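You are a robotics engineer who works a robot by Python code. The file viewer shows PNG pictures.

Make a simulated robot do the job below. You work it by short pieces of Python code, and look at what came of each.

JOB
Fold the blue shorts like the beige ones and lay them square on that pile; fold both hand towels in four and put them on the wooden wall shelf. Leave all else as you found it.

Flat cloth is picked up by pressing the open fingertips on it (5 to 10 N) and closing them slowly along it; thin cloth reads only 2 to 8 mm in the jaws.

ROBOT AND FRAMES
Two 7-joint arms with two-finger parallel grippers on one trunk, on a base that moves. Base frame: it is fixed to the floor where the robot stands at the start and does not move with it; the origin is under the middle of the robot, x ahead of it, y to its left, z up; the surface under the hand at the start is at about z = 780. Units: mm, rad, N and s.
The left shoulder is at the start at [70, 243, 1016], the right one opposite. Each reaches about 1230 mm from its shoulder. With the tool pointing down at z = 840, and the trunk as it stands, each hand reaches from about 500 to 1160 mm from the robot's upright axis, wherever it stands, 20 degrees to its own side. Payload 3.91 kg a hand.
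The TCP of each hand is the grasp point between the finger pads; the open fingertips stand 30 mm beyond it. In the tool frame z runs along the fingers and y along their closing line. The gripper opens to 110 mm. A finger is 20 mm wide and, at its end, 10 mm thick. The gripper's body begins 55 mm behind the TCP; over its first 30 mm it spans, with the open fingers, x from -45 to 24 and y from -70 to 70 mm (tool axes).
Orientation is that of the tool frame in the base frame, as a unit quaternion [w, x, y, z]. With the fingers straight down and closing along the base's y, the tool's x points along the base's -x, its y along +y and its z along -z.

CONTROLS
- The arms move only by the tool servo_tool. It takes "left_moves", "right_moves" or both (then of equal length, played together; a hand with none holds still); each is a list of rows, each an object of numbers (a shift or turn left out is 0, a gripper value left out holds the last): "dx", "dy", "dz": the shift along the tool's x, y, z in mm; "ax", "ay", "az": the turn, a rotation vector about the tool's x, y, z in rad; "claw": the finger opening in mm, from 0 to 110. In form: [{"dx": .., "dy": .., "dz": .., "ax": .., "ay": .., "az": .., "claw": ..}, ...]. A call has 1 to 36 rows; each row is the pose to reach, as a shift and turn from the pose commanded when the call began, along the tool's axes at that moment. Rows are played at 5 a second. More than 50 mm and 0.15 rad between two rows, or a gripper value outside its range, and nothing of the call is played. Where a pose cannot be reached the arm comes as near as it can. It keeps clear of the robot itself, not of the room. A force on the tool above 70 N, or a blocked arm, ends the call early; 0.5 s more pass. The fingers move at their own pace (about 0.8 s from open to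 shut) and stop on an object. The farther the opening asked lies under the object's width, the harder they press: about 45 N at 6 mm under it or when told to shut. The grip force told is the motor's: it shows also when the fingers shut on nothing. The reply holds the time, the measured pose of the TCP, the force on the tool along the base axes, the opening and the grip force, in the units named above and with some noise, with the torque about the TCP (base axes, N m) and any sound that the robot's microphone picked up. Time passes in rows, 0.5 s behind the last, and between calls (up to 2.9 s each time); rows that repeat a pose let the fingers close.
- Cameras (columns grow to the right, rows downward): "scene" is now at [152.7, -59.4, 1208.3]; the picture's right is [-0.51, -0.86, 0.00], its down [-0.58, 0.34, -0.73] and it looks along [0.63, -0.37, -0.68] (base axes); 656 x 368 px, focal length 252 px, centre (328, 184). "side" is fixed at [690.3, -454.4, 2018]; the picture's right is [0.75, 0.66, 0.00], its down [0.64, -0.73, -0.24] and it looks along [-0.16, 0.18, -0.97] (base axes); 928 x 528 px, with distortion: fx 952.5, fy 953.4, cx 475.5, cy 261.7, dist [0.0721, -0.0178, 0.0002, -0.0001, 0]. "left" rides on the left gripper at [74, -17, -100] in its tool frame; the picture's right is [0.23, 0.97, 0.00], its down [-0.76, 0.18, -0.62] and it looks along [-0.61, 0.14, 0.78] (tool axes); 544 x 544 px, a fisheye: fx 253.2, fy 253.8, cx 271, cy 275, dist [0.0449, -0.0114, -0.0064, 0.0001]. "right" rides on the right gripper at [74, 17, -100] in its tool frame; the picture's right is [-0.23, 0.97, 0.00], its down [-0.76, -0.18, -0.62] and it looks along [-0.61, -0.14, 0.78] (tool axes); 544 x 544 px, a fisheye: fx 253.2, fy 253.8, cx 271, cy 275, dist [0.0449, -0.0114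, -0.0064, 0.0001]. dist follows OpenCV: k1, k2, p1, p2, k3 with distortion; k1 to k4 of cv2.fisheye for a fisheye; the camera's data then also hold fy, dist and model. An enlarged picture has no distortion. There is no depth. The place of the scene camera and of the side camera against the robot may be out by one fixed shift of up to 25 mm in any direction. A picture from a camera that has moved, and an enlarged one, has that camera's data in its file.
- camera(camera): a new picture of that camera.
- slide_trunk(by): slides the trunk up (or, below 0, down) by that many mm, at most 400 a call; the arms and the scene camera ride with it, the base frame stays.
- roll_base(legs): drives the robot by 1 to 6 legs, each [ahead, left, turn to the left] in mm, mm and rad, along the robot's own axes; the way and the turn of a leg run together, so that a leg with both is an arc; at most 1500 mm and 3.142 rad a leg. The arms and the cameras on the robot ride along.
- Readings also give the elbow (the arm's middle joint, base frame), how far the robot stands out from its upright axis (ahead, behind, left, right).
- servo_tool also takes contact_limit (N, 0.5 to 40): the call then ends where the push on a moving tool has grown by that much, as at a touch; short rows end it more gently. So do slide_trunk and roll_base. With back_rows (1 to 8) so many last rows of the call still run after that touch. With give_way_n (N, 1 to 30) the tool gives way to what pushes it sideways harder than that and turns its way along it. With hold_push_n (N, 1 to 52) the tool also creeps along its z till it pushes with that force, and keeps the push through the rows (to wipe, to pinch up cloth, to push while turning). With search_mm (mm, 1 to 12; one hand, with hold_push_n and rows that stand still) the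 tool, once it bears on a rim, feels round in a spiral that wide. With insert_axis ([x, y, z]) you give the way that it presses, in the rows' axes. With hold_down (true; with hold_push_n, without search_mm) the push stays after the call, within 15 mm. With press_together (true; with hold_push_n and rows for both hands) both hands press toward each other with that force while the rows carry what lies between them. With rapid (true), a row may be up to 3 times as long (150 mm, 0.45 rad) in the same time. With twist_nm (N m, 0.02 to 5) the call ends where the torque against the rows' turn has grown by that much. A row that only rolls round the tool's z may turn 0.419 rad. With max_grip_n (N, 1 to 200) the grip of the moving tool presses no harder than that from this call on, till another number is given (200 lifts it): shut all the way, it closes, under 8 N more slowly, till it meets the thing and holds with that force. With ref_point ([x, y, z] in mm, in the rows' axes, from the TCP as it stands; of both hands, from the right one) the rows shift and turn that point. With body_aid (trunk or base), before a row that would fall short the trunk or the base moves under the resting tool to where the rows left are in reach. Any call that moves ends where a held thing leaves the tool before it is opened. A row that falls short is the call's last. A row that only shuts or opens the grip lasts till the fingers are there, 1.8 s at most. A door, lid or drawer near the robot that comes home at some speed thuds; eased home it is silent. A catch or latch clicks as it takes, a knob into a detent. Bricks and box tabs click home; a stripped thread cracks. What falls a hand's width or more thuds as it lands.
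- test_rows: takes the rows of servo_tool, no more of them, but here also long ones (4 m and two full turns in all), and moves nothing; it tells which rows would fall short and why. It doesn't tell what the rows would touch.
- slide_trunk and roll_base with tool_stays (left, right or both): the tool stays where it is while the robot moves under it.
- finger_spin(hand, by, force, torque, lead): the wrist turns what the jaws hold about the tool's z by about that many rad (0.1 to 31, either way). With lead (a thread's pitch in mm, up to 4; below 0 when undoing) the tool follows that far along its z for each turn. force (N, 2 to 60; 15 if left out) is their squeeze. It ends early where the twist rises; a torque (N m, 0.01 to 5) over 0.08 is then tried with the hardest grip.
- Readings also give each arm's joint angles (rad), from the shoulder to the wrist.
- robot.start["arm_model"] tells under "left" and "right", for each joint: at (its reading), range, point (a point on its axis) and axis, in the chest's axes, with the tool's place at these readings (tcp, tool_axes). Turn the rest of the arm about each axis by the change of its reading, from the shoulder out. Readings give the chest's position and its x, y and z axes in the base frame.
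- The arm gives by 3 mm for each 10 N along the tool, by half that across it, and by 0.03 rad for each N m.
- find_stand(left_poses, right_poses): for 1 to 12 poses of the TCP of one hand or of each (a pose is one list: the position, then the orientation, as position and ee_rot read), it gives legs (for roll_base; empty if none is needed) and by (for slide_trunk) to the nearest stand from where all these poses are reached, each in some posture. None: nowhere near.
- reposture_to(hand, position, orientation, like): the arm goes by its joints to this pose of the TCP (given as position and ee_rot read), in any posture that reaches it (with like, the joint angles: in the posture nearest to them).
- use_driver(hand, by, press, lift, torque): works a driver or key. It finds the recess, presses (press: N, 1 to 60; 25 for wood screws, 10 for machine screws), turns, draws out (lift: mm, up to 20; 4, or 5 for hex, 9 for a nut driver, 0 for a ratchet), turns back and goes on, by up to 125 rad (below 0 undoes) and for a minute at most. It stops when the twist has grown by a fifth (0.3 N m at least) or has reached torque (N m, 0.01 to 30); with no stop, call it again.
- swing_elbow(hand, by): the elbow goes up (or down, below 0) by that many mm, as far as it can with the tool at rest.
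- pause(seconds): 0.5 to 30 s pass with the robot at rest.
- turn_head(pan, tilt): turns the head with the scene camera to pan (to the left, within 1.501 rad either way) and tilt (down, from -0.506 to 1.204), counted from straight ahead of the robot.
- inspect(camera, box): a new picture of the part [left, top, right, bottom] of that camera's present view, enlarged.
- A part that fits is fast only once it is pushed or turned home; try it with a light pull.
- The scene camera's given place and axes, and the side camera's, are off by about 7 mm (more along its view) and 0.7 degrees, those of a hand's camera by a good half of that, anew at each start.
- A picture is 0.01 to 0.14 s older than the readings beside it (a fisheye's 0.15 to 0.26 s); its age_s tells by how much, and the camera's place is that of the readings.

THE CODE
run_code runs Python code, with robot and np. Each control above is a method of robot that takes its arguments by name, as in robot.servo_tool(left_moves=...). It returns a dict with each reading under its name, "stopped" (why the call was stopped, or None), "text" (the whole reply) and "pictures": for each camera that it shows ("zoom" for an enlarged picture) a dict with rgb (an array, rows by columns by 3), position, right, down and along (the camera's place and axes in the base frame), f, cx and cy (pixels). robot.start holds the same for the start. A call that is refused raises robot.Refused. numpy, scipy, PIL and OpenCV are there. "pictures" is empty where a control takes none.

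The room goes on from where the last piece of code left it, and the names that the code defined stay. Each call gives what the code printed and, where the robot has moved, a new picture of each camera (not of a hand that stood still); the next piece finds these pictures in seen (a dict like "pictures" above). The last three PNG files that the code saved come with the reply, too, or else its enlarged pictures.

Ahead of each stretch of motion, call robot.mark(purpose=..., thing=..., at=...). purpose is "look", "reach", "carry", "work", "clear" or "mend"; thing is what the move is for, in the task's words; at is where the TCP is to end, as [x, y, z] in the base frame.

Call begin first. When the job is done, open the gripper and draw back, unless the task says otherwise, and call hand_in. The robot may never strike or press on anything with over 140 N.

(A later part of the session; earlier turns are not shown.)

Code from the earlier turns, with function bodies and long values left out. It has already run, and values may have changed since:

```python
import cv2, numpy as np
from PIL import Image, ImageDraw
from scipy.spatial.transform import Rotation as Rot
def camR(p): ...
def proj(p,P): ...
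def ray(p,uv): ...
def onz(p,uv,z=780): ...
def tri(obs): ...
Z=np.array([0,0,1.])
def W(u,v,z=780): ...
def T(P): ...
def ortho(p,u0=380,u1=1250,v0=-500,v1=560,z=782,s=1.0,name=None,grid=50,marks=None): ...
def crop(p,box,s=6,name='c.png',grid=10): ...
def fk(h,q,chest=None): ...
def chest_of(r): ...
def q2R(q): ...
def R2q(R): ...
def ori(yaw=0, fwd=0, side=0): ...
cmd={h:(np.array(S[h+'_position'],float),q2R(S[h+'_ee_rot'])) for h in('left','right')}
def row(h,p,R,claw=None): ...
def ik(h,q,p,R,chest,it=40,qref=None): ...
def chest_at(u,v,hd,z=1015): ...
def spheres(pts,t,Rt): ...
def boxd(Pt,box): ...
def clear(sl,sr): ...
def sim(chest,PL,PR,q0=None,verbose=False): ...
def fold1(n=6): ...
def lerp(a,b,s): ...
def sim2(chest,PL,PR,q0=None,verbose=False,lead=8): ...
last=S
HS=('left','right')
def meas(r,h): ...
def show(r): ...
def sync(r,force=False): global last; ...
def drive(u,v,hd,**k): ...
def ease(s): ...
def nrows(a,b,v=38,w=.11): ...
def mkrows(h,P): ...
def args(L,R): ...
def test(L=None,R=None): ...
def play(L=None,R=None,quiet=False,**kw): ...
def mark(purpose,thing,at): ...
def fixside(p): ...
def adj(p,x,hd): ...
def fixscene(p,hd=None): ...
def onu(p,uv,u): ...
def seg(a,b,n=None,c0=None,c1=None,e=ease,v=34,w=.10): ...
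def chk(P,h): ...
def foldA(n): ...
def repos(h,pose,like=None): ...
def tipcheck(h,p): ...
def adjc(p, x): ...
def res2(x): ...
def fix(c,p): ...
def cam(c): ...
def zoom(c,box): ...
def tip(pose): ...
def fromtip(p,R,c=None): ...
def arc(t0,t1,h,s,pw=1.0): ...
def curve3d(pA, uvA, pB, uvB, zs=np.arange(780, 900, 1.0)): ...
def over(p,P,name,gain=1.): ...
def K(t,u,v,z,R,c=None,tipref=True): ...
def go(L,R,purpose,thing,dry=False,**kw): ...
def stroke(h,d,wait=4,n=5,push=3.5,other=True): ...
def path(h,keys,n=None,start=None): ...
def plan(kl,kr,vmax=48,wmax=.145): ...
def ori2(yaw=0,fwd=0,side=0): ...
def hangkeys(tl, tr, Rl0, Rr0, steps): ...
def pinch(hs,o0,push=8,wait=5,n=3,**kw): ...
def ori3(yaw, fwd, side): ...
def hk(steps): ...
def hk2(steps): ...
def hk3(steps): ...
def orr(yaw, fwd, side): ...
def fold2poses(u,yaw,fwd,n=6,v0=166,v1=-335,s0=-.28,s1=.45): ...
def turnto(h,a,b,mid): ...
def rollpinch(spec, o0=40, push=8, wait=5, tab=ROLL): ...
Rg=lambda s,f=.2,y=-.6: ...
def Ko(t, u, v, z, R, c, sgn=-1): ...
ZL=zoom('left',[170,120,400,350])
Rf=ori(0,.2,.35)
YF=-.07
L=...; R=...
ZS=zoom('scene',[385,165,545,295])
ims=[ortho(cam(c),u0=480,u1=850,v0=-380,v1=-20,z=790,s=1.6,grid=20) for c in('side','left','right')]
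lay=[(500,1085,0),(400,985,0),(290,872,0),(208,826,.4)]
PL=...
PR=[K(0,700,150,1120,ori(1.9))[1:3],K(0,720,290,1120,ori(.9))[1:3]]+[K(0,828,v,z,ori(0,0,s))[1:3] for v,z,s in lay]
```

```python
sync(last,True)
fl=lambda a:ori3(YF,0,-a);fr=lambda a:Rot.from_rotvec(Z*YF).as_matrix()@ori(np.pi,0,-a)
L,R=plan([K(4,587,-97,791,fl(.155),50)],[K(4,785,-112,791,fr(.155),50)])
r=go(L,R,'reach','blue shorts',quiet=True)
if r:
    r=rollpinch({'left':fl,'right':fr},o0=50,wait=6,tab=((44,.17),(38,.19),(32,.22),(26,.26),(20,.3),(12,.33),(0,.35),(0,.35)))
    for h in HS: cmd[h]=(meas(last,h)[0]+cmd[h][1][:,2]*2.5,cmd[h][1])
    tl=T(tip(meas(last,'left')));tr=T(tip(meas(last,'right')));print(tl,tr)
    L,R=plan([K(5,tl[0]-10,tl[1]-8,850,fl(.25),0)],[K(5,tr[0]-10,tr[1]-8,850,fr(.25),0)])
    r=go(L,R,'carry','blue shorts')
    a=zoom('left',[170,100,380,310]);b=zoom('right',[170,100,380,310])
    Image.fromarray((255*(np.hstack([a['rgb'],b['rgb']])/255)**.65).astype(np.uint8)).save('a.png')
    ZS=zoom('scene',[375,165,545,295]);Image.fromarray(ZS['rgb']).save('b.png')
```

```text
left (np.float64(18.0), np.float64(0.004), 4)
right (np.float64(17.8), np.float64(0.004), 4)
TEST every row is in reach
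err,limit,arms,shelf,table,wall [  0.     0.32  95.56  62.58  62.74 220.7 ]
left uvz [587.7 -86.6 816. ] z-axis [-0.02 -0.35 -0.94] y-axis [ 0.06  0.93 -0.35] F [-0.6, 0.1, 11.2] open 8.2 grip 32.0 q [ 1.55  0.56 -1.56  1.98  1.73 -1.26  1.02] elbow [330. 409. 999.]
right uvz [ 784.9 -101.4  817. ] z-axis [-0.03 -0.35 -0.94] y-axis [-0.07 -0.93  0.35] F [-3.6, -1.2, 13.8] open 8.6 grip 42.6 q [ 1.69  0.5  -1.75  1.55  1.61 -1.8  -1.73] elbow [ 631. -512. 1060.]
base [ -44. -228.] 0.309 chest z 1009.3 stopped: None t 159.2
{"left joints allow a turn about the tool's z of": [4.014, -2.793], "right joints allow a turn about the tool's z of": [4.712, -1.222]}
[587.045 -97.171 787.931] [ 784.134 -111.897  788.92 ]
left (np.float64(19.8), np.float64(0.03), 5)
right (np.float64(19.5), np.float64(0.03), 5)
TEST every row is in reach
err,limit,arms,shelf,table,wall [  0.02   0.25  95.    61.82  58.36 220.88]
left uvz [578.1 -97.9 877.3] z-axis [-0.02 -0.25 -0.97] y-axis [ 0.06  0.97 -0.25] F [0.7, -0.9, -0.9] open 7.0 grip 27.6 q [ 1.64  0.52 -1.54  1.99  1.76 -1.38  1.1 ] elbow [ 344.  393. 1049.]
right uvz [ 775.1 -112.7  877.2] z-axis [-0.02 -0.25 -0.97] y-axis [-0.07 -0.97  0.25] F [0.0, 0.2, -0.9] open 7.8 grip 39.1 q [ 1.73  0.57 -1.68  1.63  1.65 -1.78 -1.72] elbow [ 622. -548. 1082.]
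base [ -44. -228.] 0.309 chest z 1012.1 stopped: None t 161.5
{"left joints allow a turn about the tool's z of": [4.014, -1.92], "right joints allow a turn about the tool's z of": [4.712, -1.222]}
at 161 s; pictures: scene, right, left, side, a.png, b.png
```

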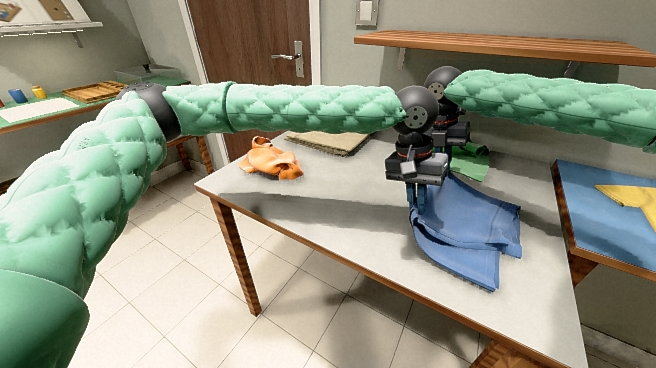

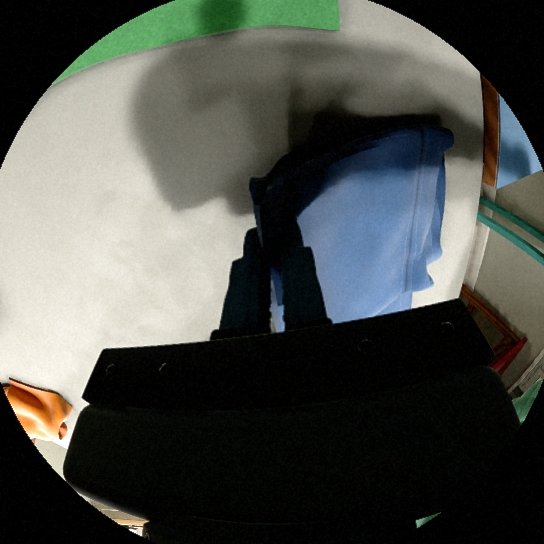

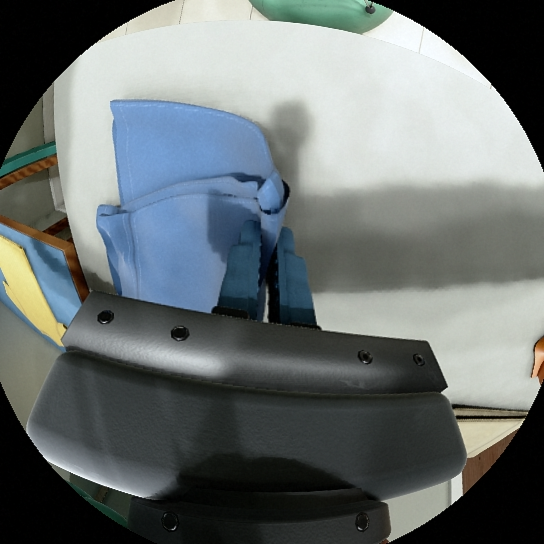

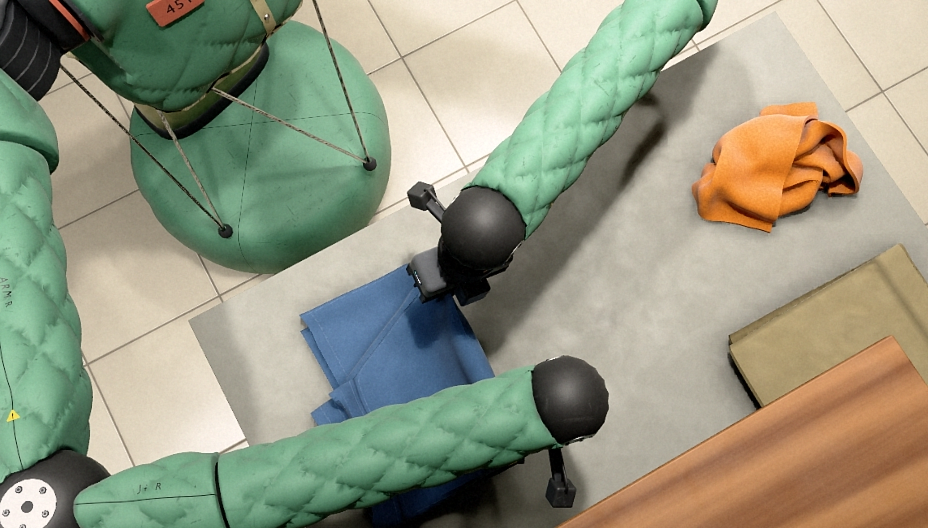

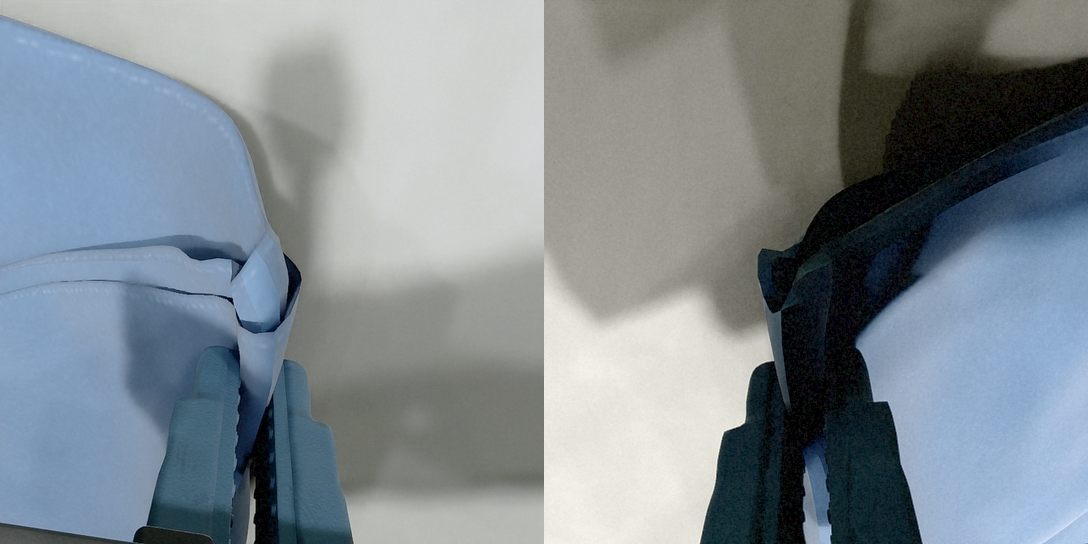

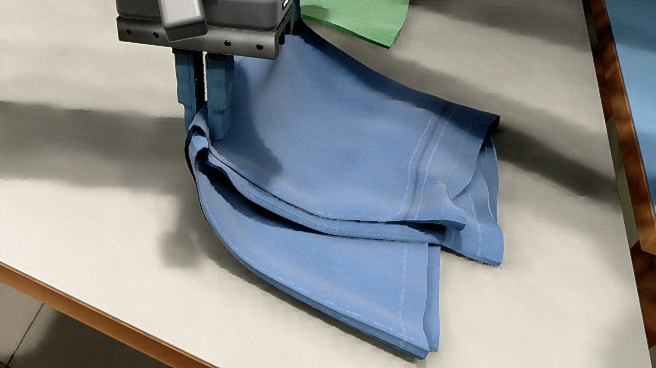

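```python
tl=T(tip(cmd['left']));tr=T(tip(cmd['right']));d=np.hypot(*(tl-tr)[:2])/2;th0=np.arctan2(*(tl-tr)[1::-1])%(2*np.pi);print(d,th0)
def RZ(a): return Rot.from_rotvec(Z*a).as_matrix()
def ck(steps):
    kl=[];kr=[]
    for t,mu,mv,z,th,sd,f in steps:
        e=np.array([np.cos(th),np.sin(th)])*d;Y=RZ(YF+th-th0)
        kl.append(K(t,mu+e[0],mv+e[1],z,Y@ori(0,-f,-sd),0));kr.append(K(t,mu-e[0],mv-e[1],z,Y@ori(np.pi,0,-sd),0))
    return kl,kr
L,R=plan(*ck([(5,648,-135,940,th0-.2,.15,0),(10,630,-115,1050,th0-.7,0,0),(17,640,-70,1115,1.57,0,0)]),vmax=40,wmax=.125)
r=go(L,R,'carry','blue shorts')
a=zoom('left',[150,60,400,310]);b=zoom('right',[150,60,400,310])
Image.fromarray((255*(np.hstack([a['rgb'],b['rgb']])/255)**.75).astype(np.uint8)).save('a.png')
```

```text
98.8190401461864 3.067012494222566
left (np.float64(23.2), np.float64(0.123), 21)
right (np.float64(22.6), np.float64(0.123), 21)
TEST every row is in reach
err,limit,arms,shelf,table,wall [  0.06   0.21  88.22  31.83 123.97 231.91]
left uvz [ 640.8   30.  1142.2] z-axis [-0. -0. -1.] y-axis [ 1.  0. -0.] F [-0.1, -1.8, -1.1] open 6.6 grip 26.7 q [ 1.98  0.52 -1.49  1.67  1.96 -1.8  -0.67] elbow [ 302.  384. 1209.]
right uvz [ 639.8 -167.6 1142.1] z-axis [ 0. -0. -1.] y-axis [-1. -0. -0.] F [0.9, 1.2, -1.8] open 7.0 grip 36.6 q [ 2.08  0.74 -1.57  1.87  2.02 -1.78 -0.09] elbow [ 551. -650. 1218.]
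base [ -44. -228.] 0.309 chest z 1010.3 stopped: None t 166.1
{"left joints allow a turn about the tool's z of": [2.269, -4.189], "right joints allow a turn about the tool's z of": [3.491, -2.967]}
at 169 s; pictures: scene, right, left, side, a.png
```

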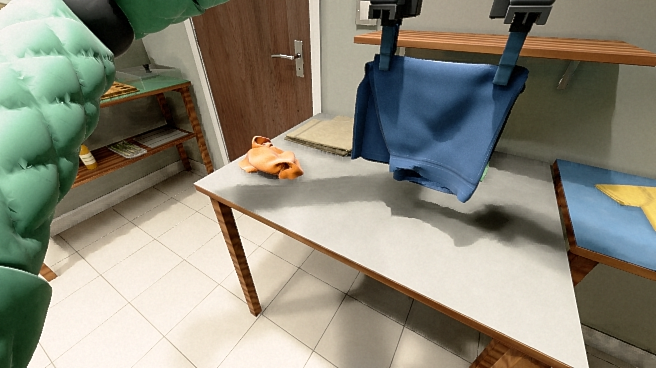

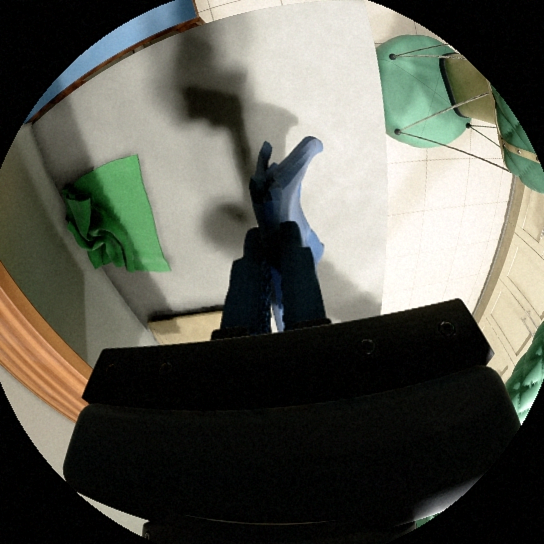

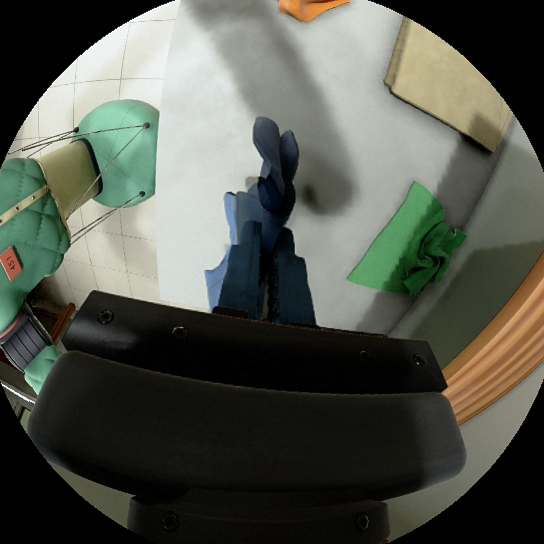

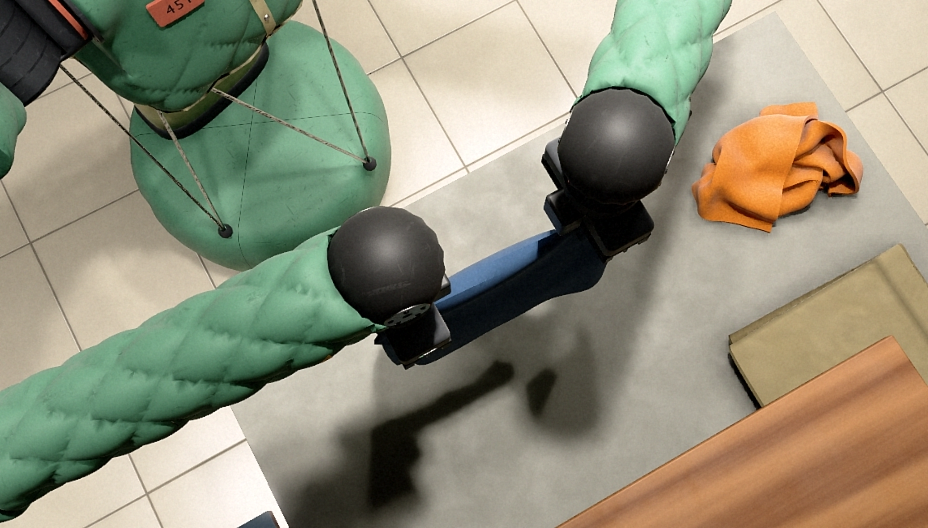

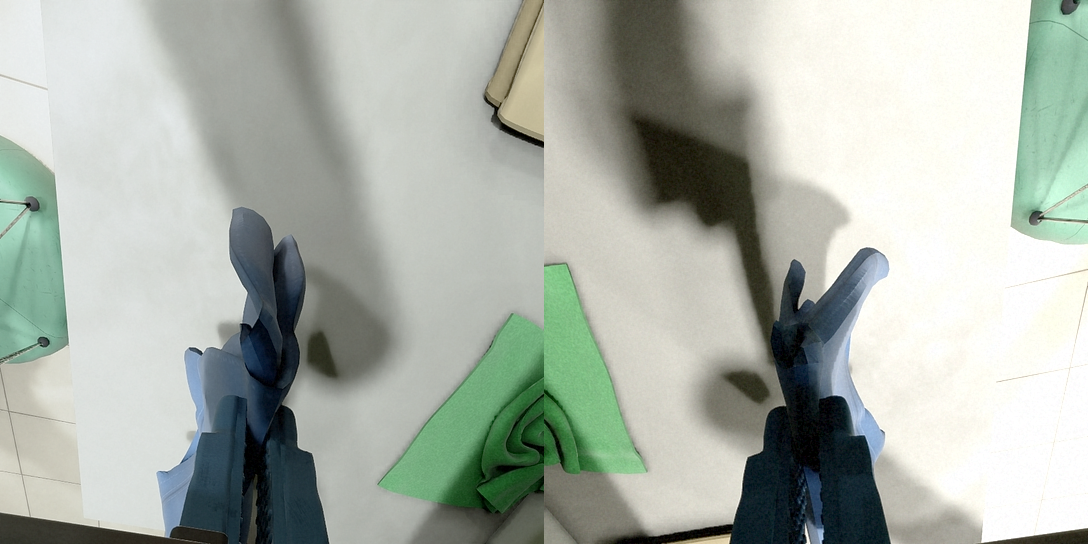

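```python
SC=cam('scene');print(T(onz(SC,[(212,176),(190,172),(50,278),(255,315)],0)).round())
mark('carry','blue shorts',W(780,238,1142))
r=drive(125,500,-.3)
```

```text
[[1128. 1656.    0.]
 [1068. 1876.    0.]
 [  11. 1575.    0.]
 [ 452.  473.    0.]]
left uvz [ 837.8  321.6 1142.2] z-axis [-0. -0. -1.] y-axis [ 0.82 -0.57 -0.  ] F [-0.9, -1.3, -1.0] open 6.6 grip 26.3 q [ 1.98  0.52 -1.49  1.67  1.96 -1.8  -0.67] elbow [ 761.  806. 1209.]
right uvz [ 723.7  159.7 1142. ] z-axis [ 0. -0. -1.] y-axis [-0.82  0.57 -0.  ] F [1.6, 0.7, -1.5] open 7.0 grip 36.5 q [ 2.08  0.74 -1.57  1.87  2.02 -1.78 -0.09] elbow [ 376. -185. 1218.]
base [125. 502.] -0.302 chest z 1010.2 stopped: None t 173.5
at 174 s; pictures: scene, right, left, side
```

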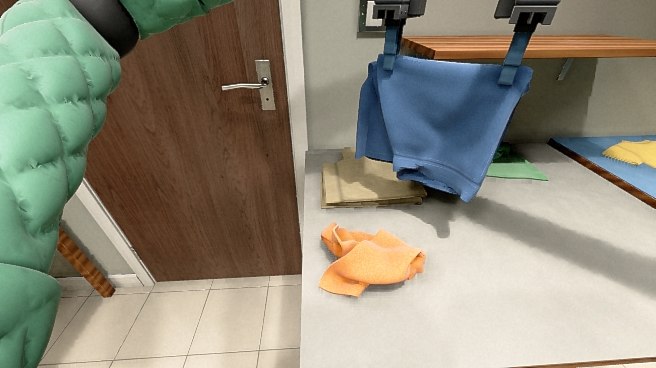

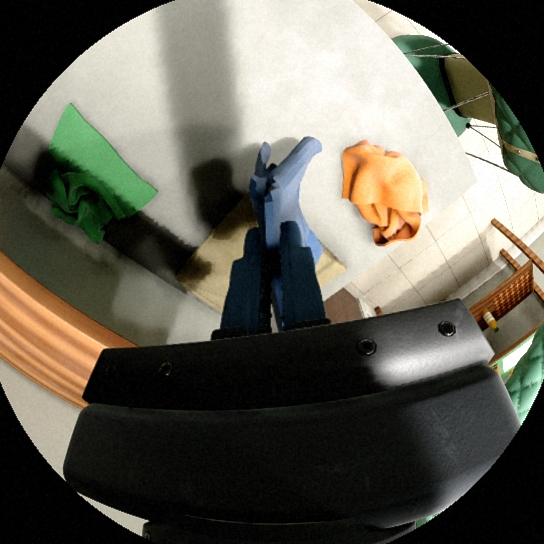

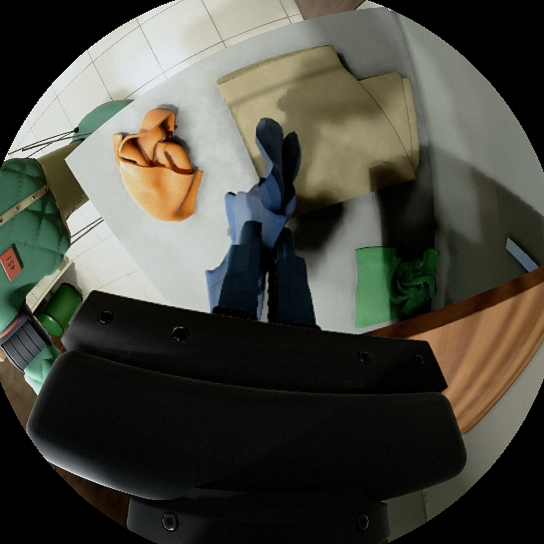

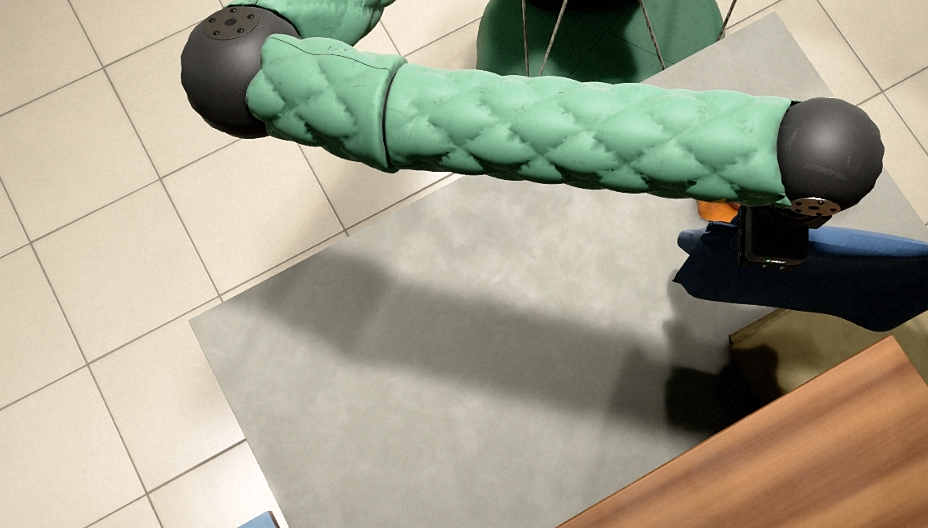

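```python
LC=cam('left');SC=cam('scene')
ims=[ortho(LC,u0=760,u1=1180,v0=130,v1=560,z=z,s=1.8,grid=20) for z in(806,780)]
Image.fromarray(np.hstack(ims)).save('c.png')
print(T(onz(SC,[(306,152),(305,158),(546,144)],780)).round())
```

```text
[[1116.  509.  780.]
 [1073.  512.  780.]
 [1125. -406.  780.]]
at 179 s; pictures: c.png
```

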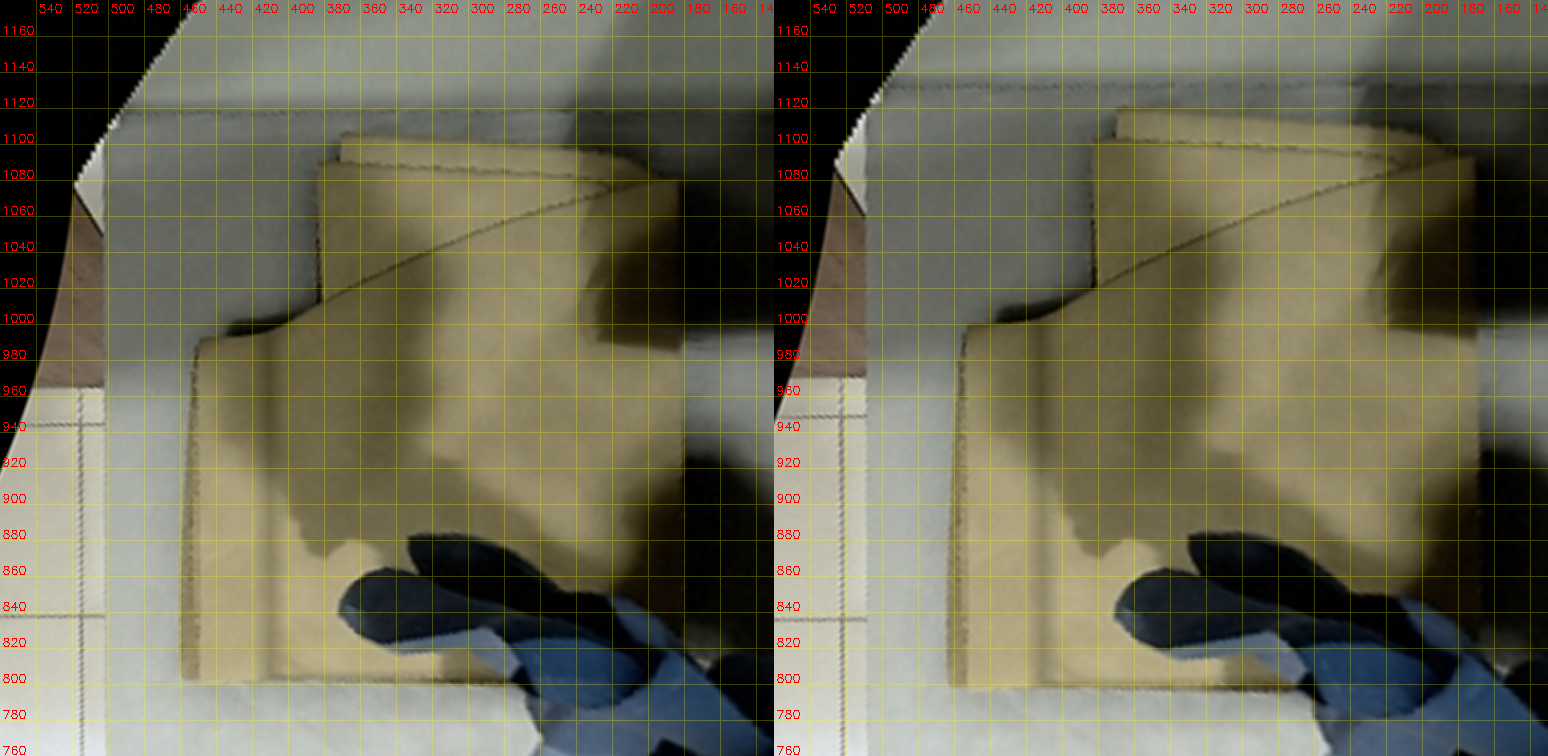

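```python
st=[(5,850,390,1118,.55,0,.15),(10,922,478,1092,.05,0,.3),(13,930,452,1055,0,0,.3),(19,930,345,935,0,0,.28),(22,930,290,874,0,0,.25),(27,930,224,832,0,.35,.2)]
kl,kr=ck(st)
print(T(kl[-1][2][:,2]),T(kr[-1][2][:,2]))
L,R=plan(kl,kr,vmax=40,wmax=.125)
r=go(L,R,'carry','blue shorts')
ims=[ortho(cam(c),u0=740,u1=1180,v0=120,v1=540,z=815,s=1.8,grid=20) for c in('left','right','scene')]
Image.fromarray(np.hstack(ims)).save('c.png')
ZS=zoom('scene',[300,125,450,215]);Image.fromarray(ZS['rgb']).save('b.png')
```

```text
[ 0.197  0.337 -0.921] [-0.002  0.343 -0.939]
left (np.float64(33.1), np.float64(0.106), 33)
right (np.float64(39.6), np.float64(0.102), 33)
TEST every row is in reach
err,limit,arms,shelf,table,wall [ 0.05  0.21 23.61  9.31 93.61  6.96]
left uvz [1022.5  214.5  860.9] z-axis [ 0.19  0.34 -0.92] y-axis [ 0.   -0.94 -0.35] F [0.2, 0.8, 2.3] open 6.6 grip 25.5 q [ 1.77  0.19 -1.84  1.2   1.54 -1.7  -1.9 ] elbow [ 791.  617. 1107.]
right uvz [831.1 214.3 859.9] z-axis [ 0.    0.34 -0.94] y-axis [-0.    0.94  0.34] F [1.5, 0.2, -0.5] open 7.0 grip 36.5 q [ 1.81  0.67 -1.82  1.8   1.98 -1.19  0.73] elbow [ 448. -173. 1109.]
base [125. 502.] -0.302 chest z 1009.6 stopped: None t 187.9
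{"left joints allow a turn about the tool's z of": [1.047, -4.887], "right joints allow a turn about the tool's z of": [2.793, -3.665]}
at 188 s; pictures: scene, right, left, side, b.png
```

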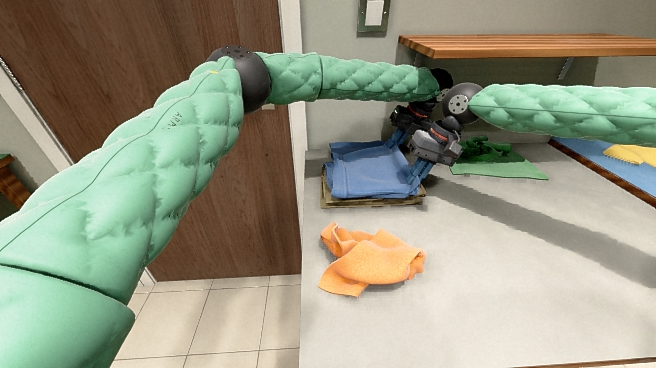

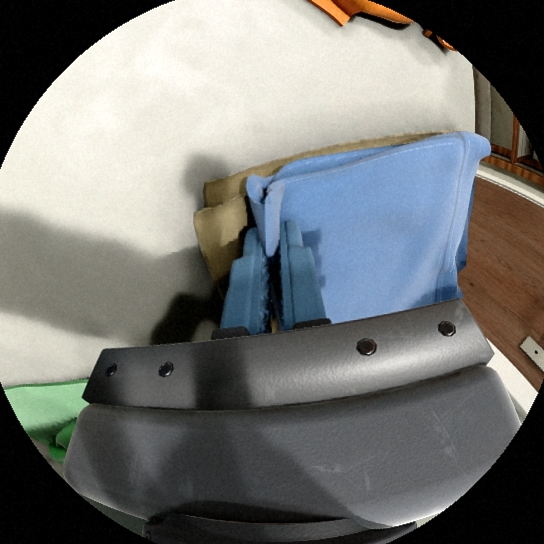

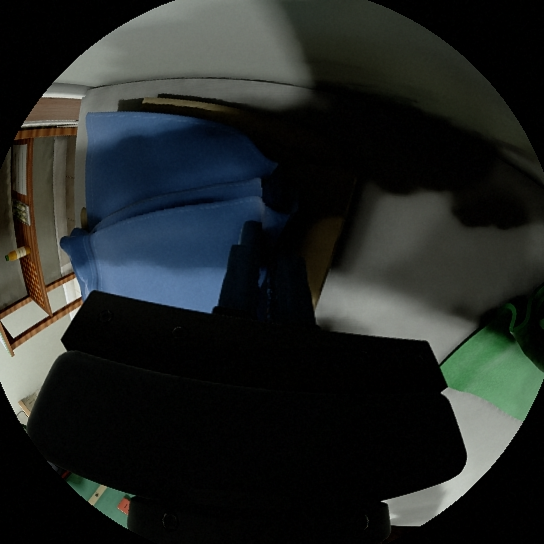

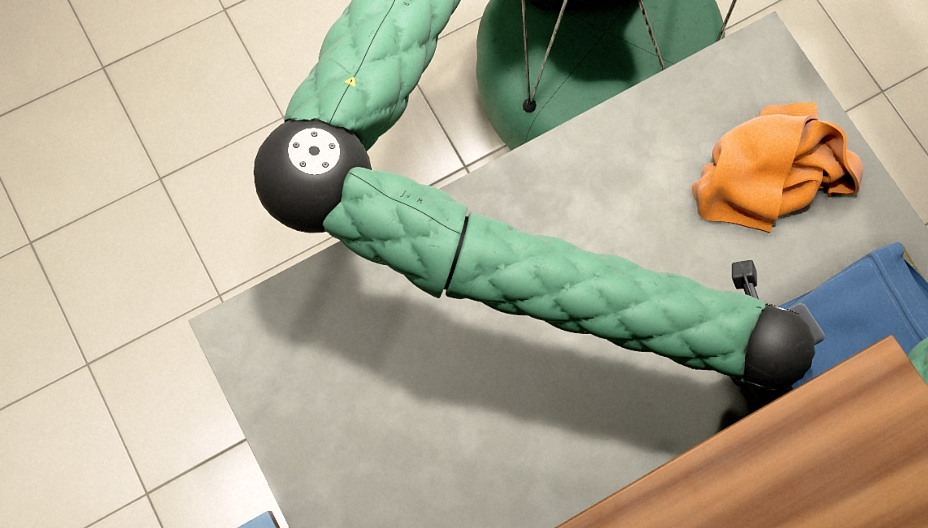

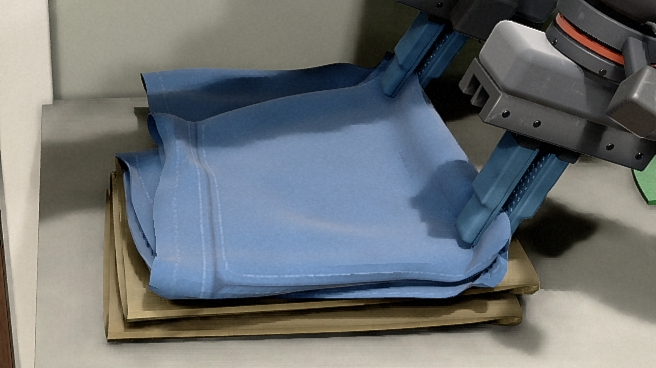

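```python
ims=[ortho(cam(c),u0=740,u1=1160,v0=130,v1=510,z=z,s=1.6,grid=20) for c,z in(('left',818),('right',815),('side',820))]
ims[0]=(255*(ims[0]/255)**.55).astype(np.uint8)
Image.fromarray(np.hstack(ims)).save('d1.png')
a=zoom('left',[60,70,380,330]);Image.fromarray((255*(a['rgb']/255)**.5).astype(np.uint8)).save('d2.png')
b=zoom('right',[180,110,500,300]);Image.fromarray(b['rgb']).save('d3.png')
```

```text
at 188 s; pictures: d1.png, d2.png, d3.png
```

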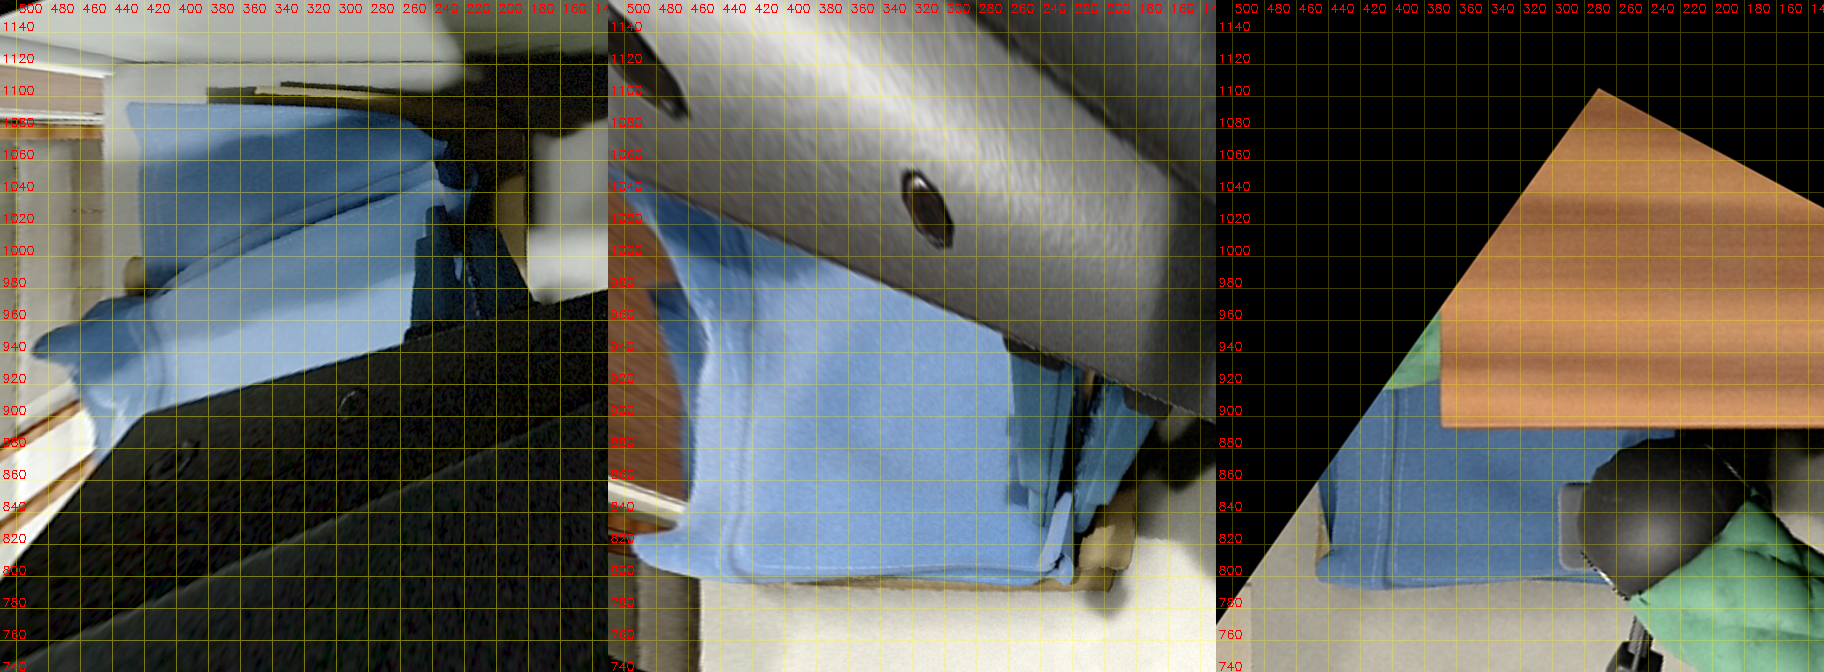

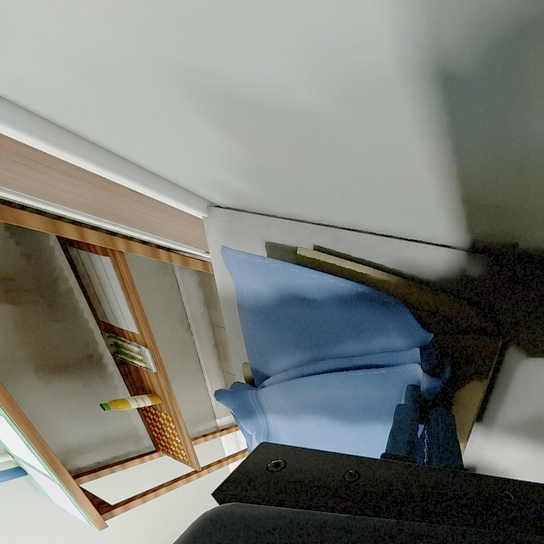

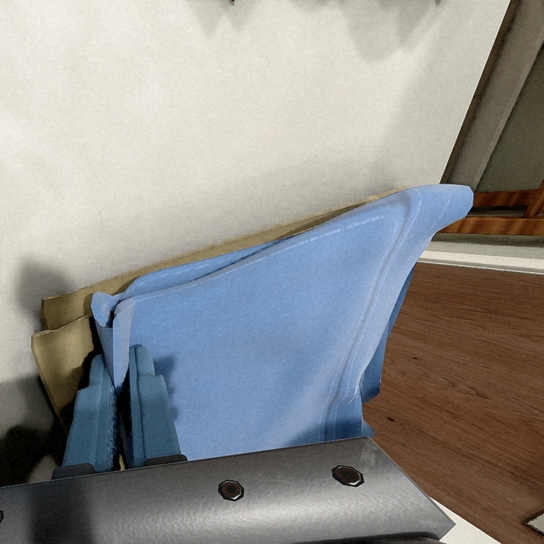

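```python
kl,kr=ck([(4,930,215,832,0,.65,.15),(5,930,214,833,0,.65,.15),(7,930,213,835,0,.65,.15),(11,928,168,858,0,.6,.15)])
for ks in(kl,kr):
    for i,c in enumerate((0,0,34,36)):ks[i]=ks[i][:3]+(c,)
L,R=plan(kl,kr,vmax=40,wmax=.125)
r=go(L,R,'carry','blue shorts')
ims=[ortho(cam(c),u0=740,u1=1160,v0=130,v1=510,z=z,s=1.6,grid=20) for c,z in(('left',820),('right',820),('side',822))]
ims[0]=(255*(ims[0]/255)**.55).astype(np.uint8)
Image.fromarray(np.hstack(ims)).save('d1.png')
ZS=zoom('scene',[300,125,450,215]);Image.fromarray(ZS['rgb']).save('d2.png')
```

```text
left (np.float64(17.1), np.float64(0.105), 11)
right (np.float64(17.1), np.float64(0.103), 11)
TEST every row is in reach
err,limit,arms,shelf,table,wall [  0.09   0.16  39.5  -10.63  69.88  -0.74]
left uvz [1022.3  151.6  882.8] z-axis [ 0.14  0.56 -0.82] y-axis [-0.   -0.82 -0.57] F [-0.1, -0.2, 0.3] open 36.7 grip 0.0 q [ 1.79 -0.06 -1.97  0.87  1.61 -1.88 -2.07] elbow [ 750.  490. 1113.]
right uvz [829.5 150.8 882.9] z-axis [-0.    0.56 -0.83] y-axis [-0.    0.83  0.56] F [0.6, -0.2, -0.7] open 33.9 grip 0.1 q [ 1.73  0.8  -1.71  1.74  2.18 -1.19  0.52] elbow [ 397. -216. 1070.]
base [125. 502.] -0.304 chest z 1010.9 stopped: None t 191.2
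{"left joints allow a turn about the tool's z of": [0.873, -5.061], "right joints allow a turn about the tool's z of": [2.967, -3.665]}
at 191 s; pictures: scene, right, left, side, d1.png, d2.png
```

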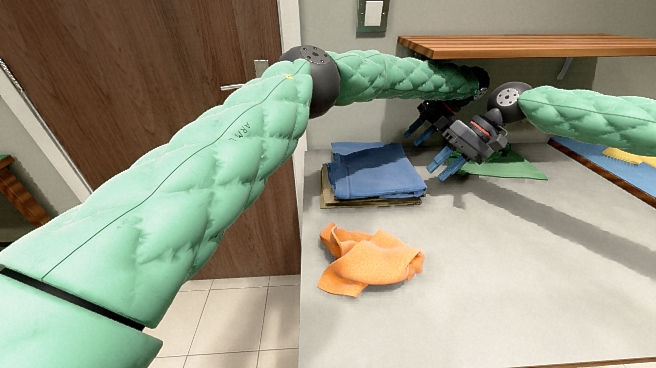

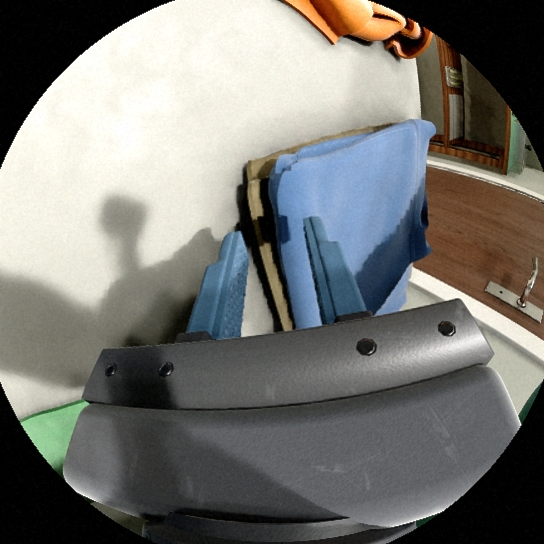

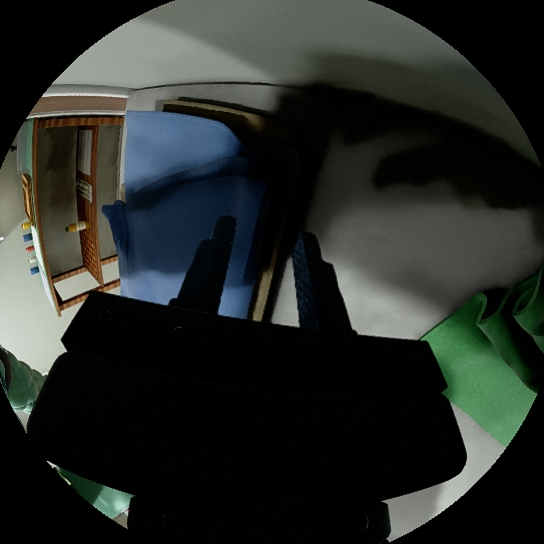

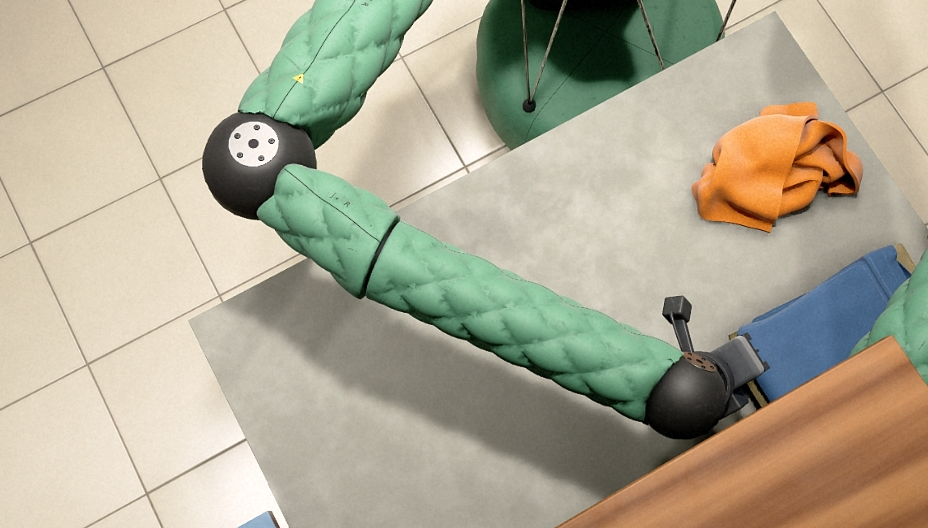

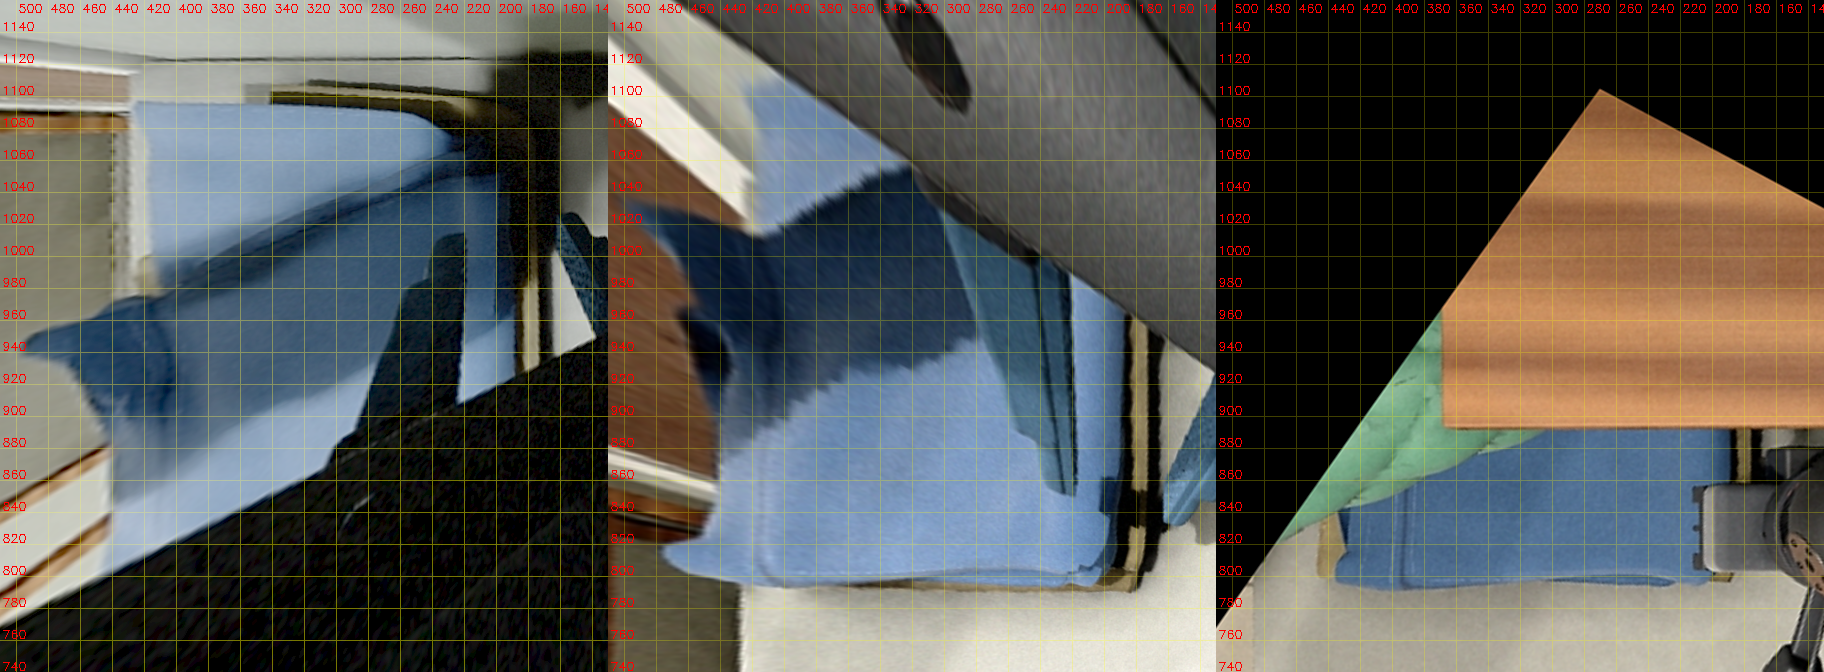

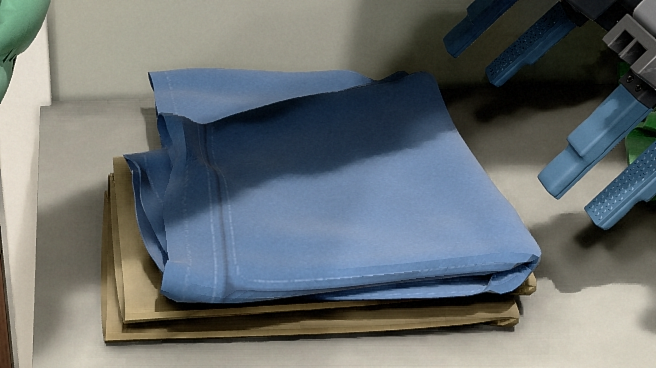

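```python
ZD=zoom('side',[670,85,880,245]);Image.fromarray(ZD['rgb']).save('d1.png')
ZS=zoom('scene',[300,210,440,305]);Image.fromarray(ZS['rgb']).resize((1148,644),Image.BICUBIC).save('d2.png')
ZR=zoom('right',[280,0,440,70]);Image.fromarray(ZR['rgb']).save('d3.png')
```

```text
at 191 s; pictures: d1.png, d2.png, d3.png
```

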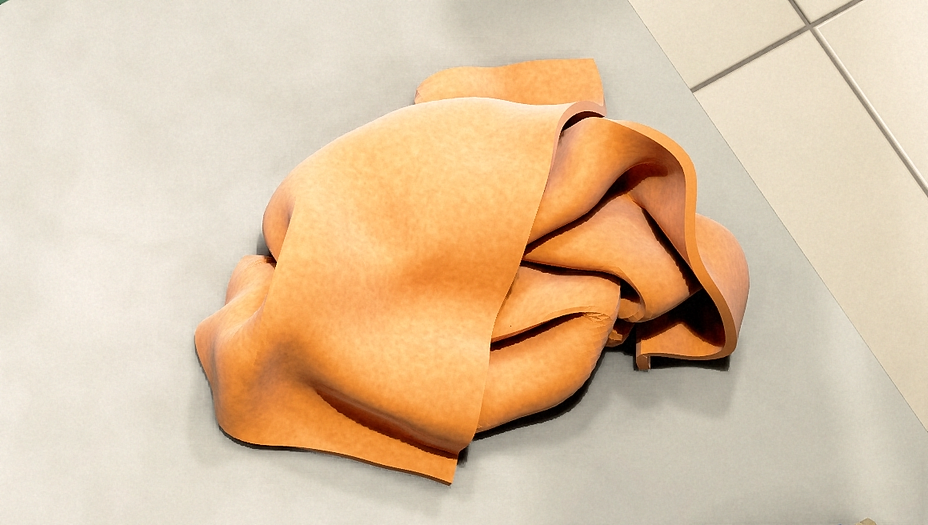

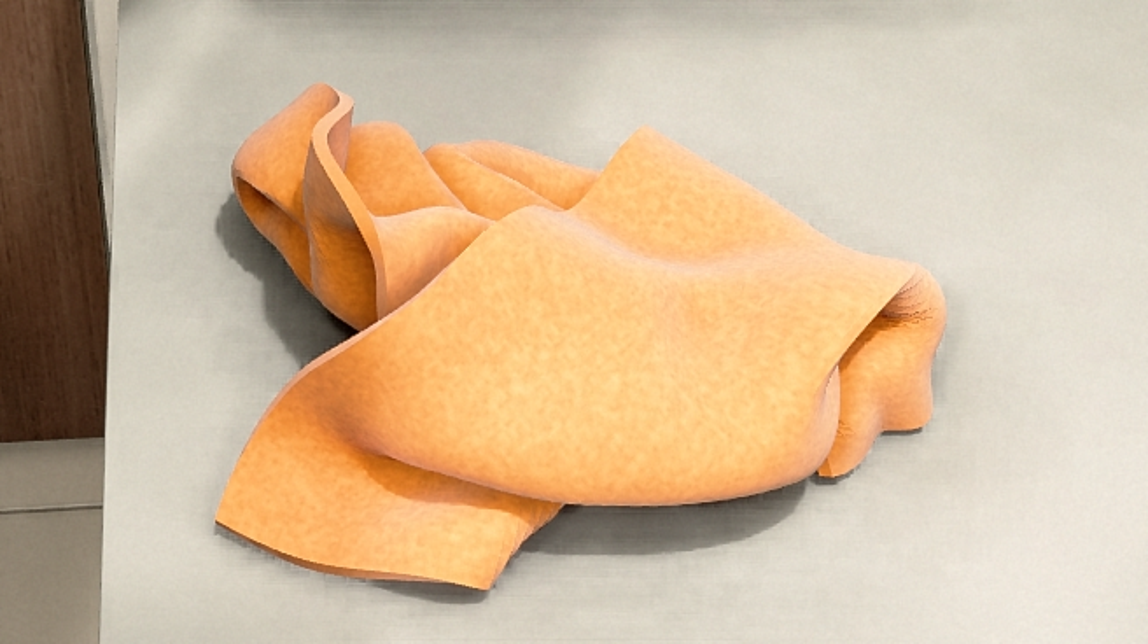

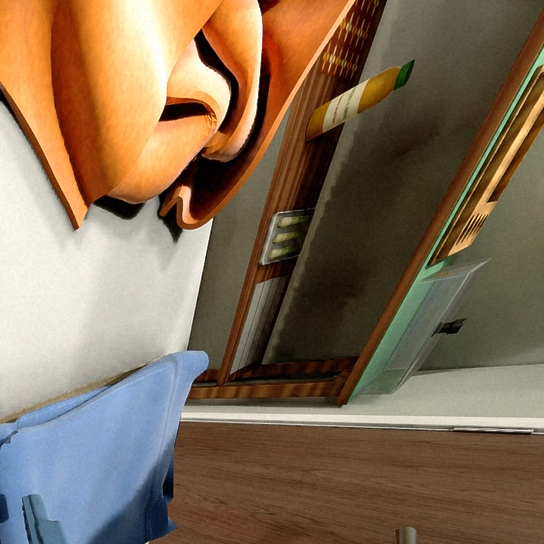

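```python
k=656/1148
for nm,a,b in(('B',(595,58),(217*k,523*k)),('B2',(417,95),(490*k,588*k)),('edge top',(560,125),(500*k,218*k)),('A hump',(472,440),(645*k,125*k))):
    X,e=tri([(ZD,a),(ZS,b)]);print(nm,T(X).round(),e)
X,e=tri([(ZD,(452,484)),(ZR,(77,228))]);print('A',T(X).round(),e)
X,e=tri([(ZD,(640,368)),(ZR,(165,213))]);print('C',T(X).round(),e)
print('B edge',T(onz(ZD,[(595,58),(520,66),(450,66),(604,100)],786)).round())
print('A edge',T(onz(ZD,[(452,484),(380,464),(300,449),(240,440)],788)).round())
ZB=zoom('scene',[315,135,385,205]);ZQ=zoom('right',[370,190,470,290]);ZL=zoom('left',[80,160,180,260])
Image.fromarray(ZB['rgb']).save('d1.png');Image.fromarray((255*(np.hstack([ZQ['rgb'],ZL['rgb']])/255)**.6).astype(np.uint8)).save('d2.png')
ortho(ZD,u0=520,u1=740,v0=230,v1=510,z=790,s=3.5,grid=20,name='d3.png');
```

```text
B [577. 478. 785.] [1.3, 1.3]
B2 [555. 404. 783.] [1.0, 1.0]
edge top [609. 401. 872.] [3.7, 3.7]
A hump [697. 332. 809.] [0.3, 0.3]
A [705. 324. 785.] [0.5, 0.5]
C [703. 417. 790.] [0.8, 0.8]
B edge [[578. 479. 786.]
 [566. 449. 786.]
 [552. 423. 786.]
 [596. 472. 786.]]
A edge [[706. 323. 788.]
 [685. 302. 788.]
 [664. 277. 788.]
 [649. 257. 788.]]
at 191 s; pictures: d1.png, d2.png, d3.png
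```

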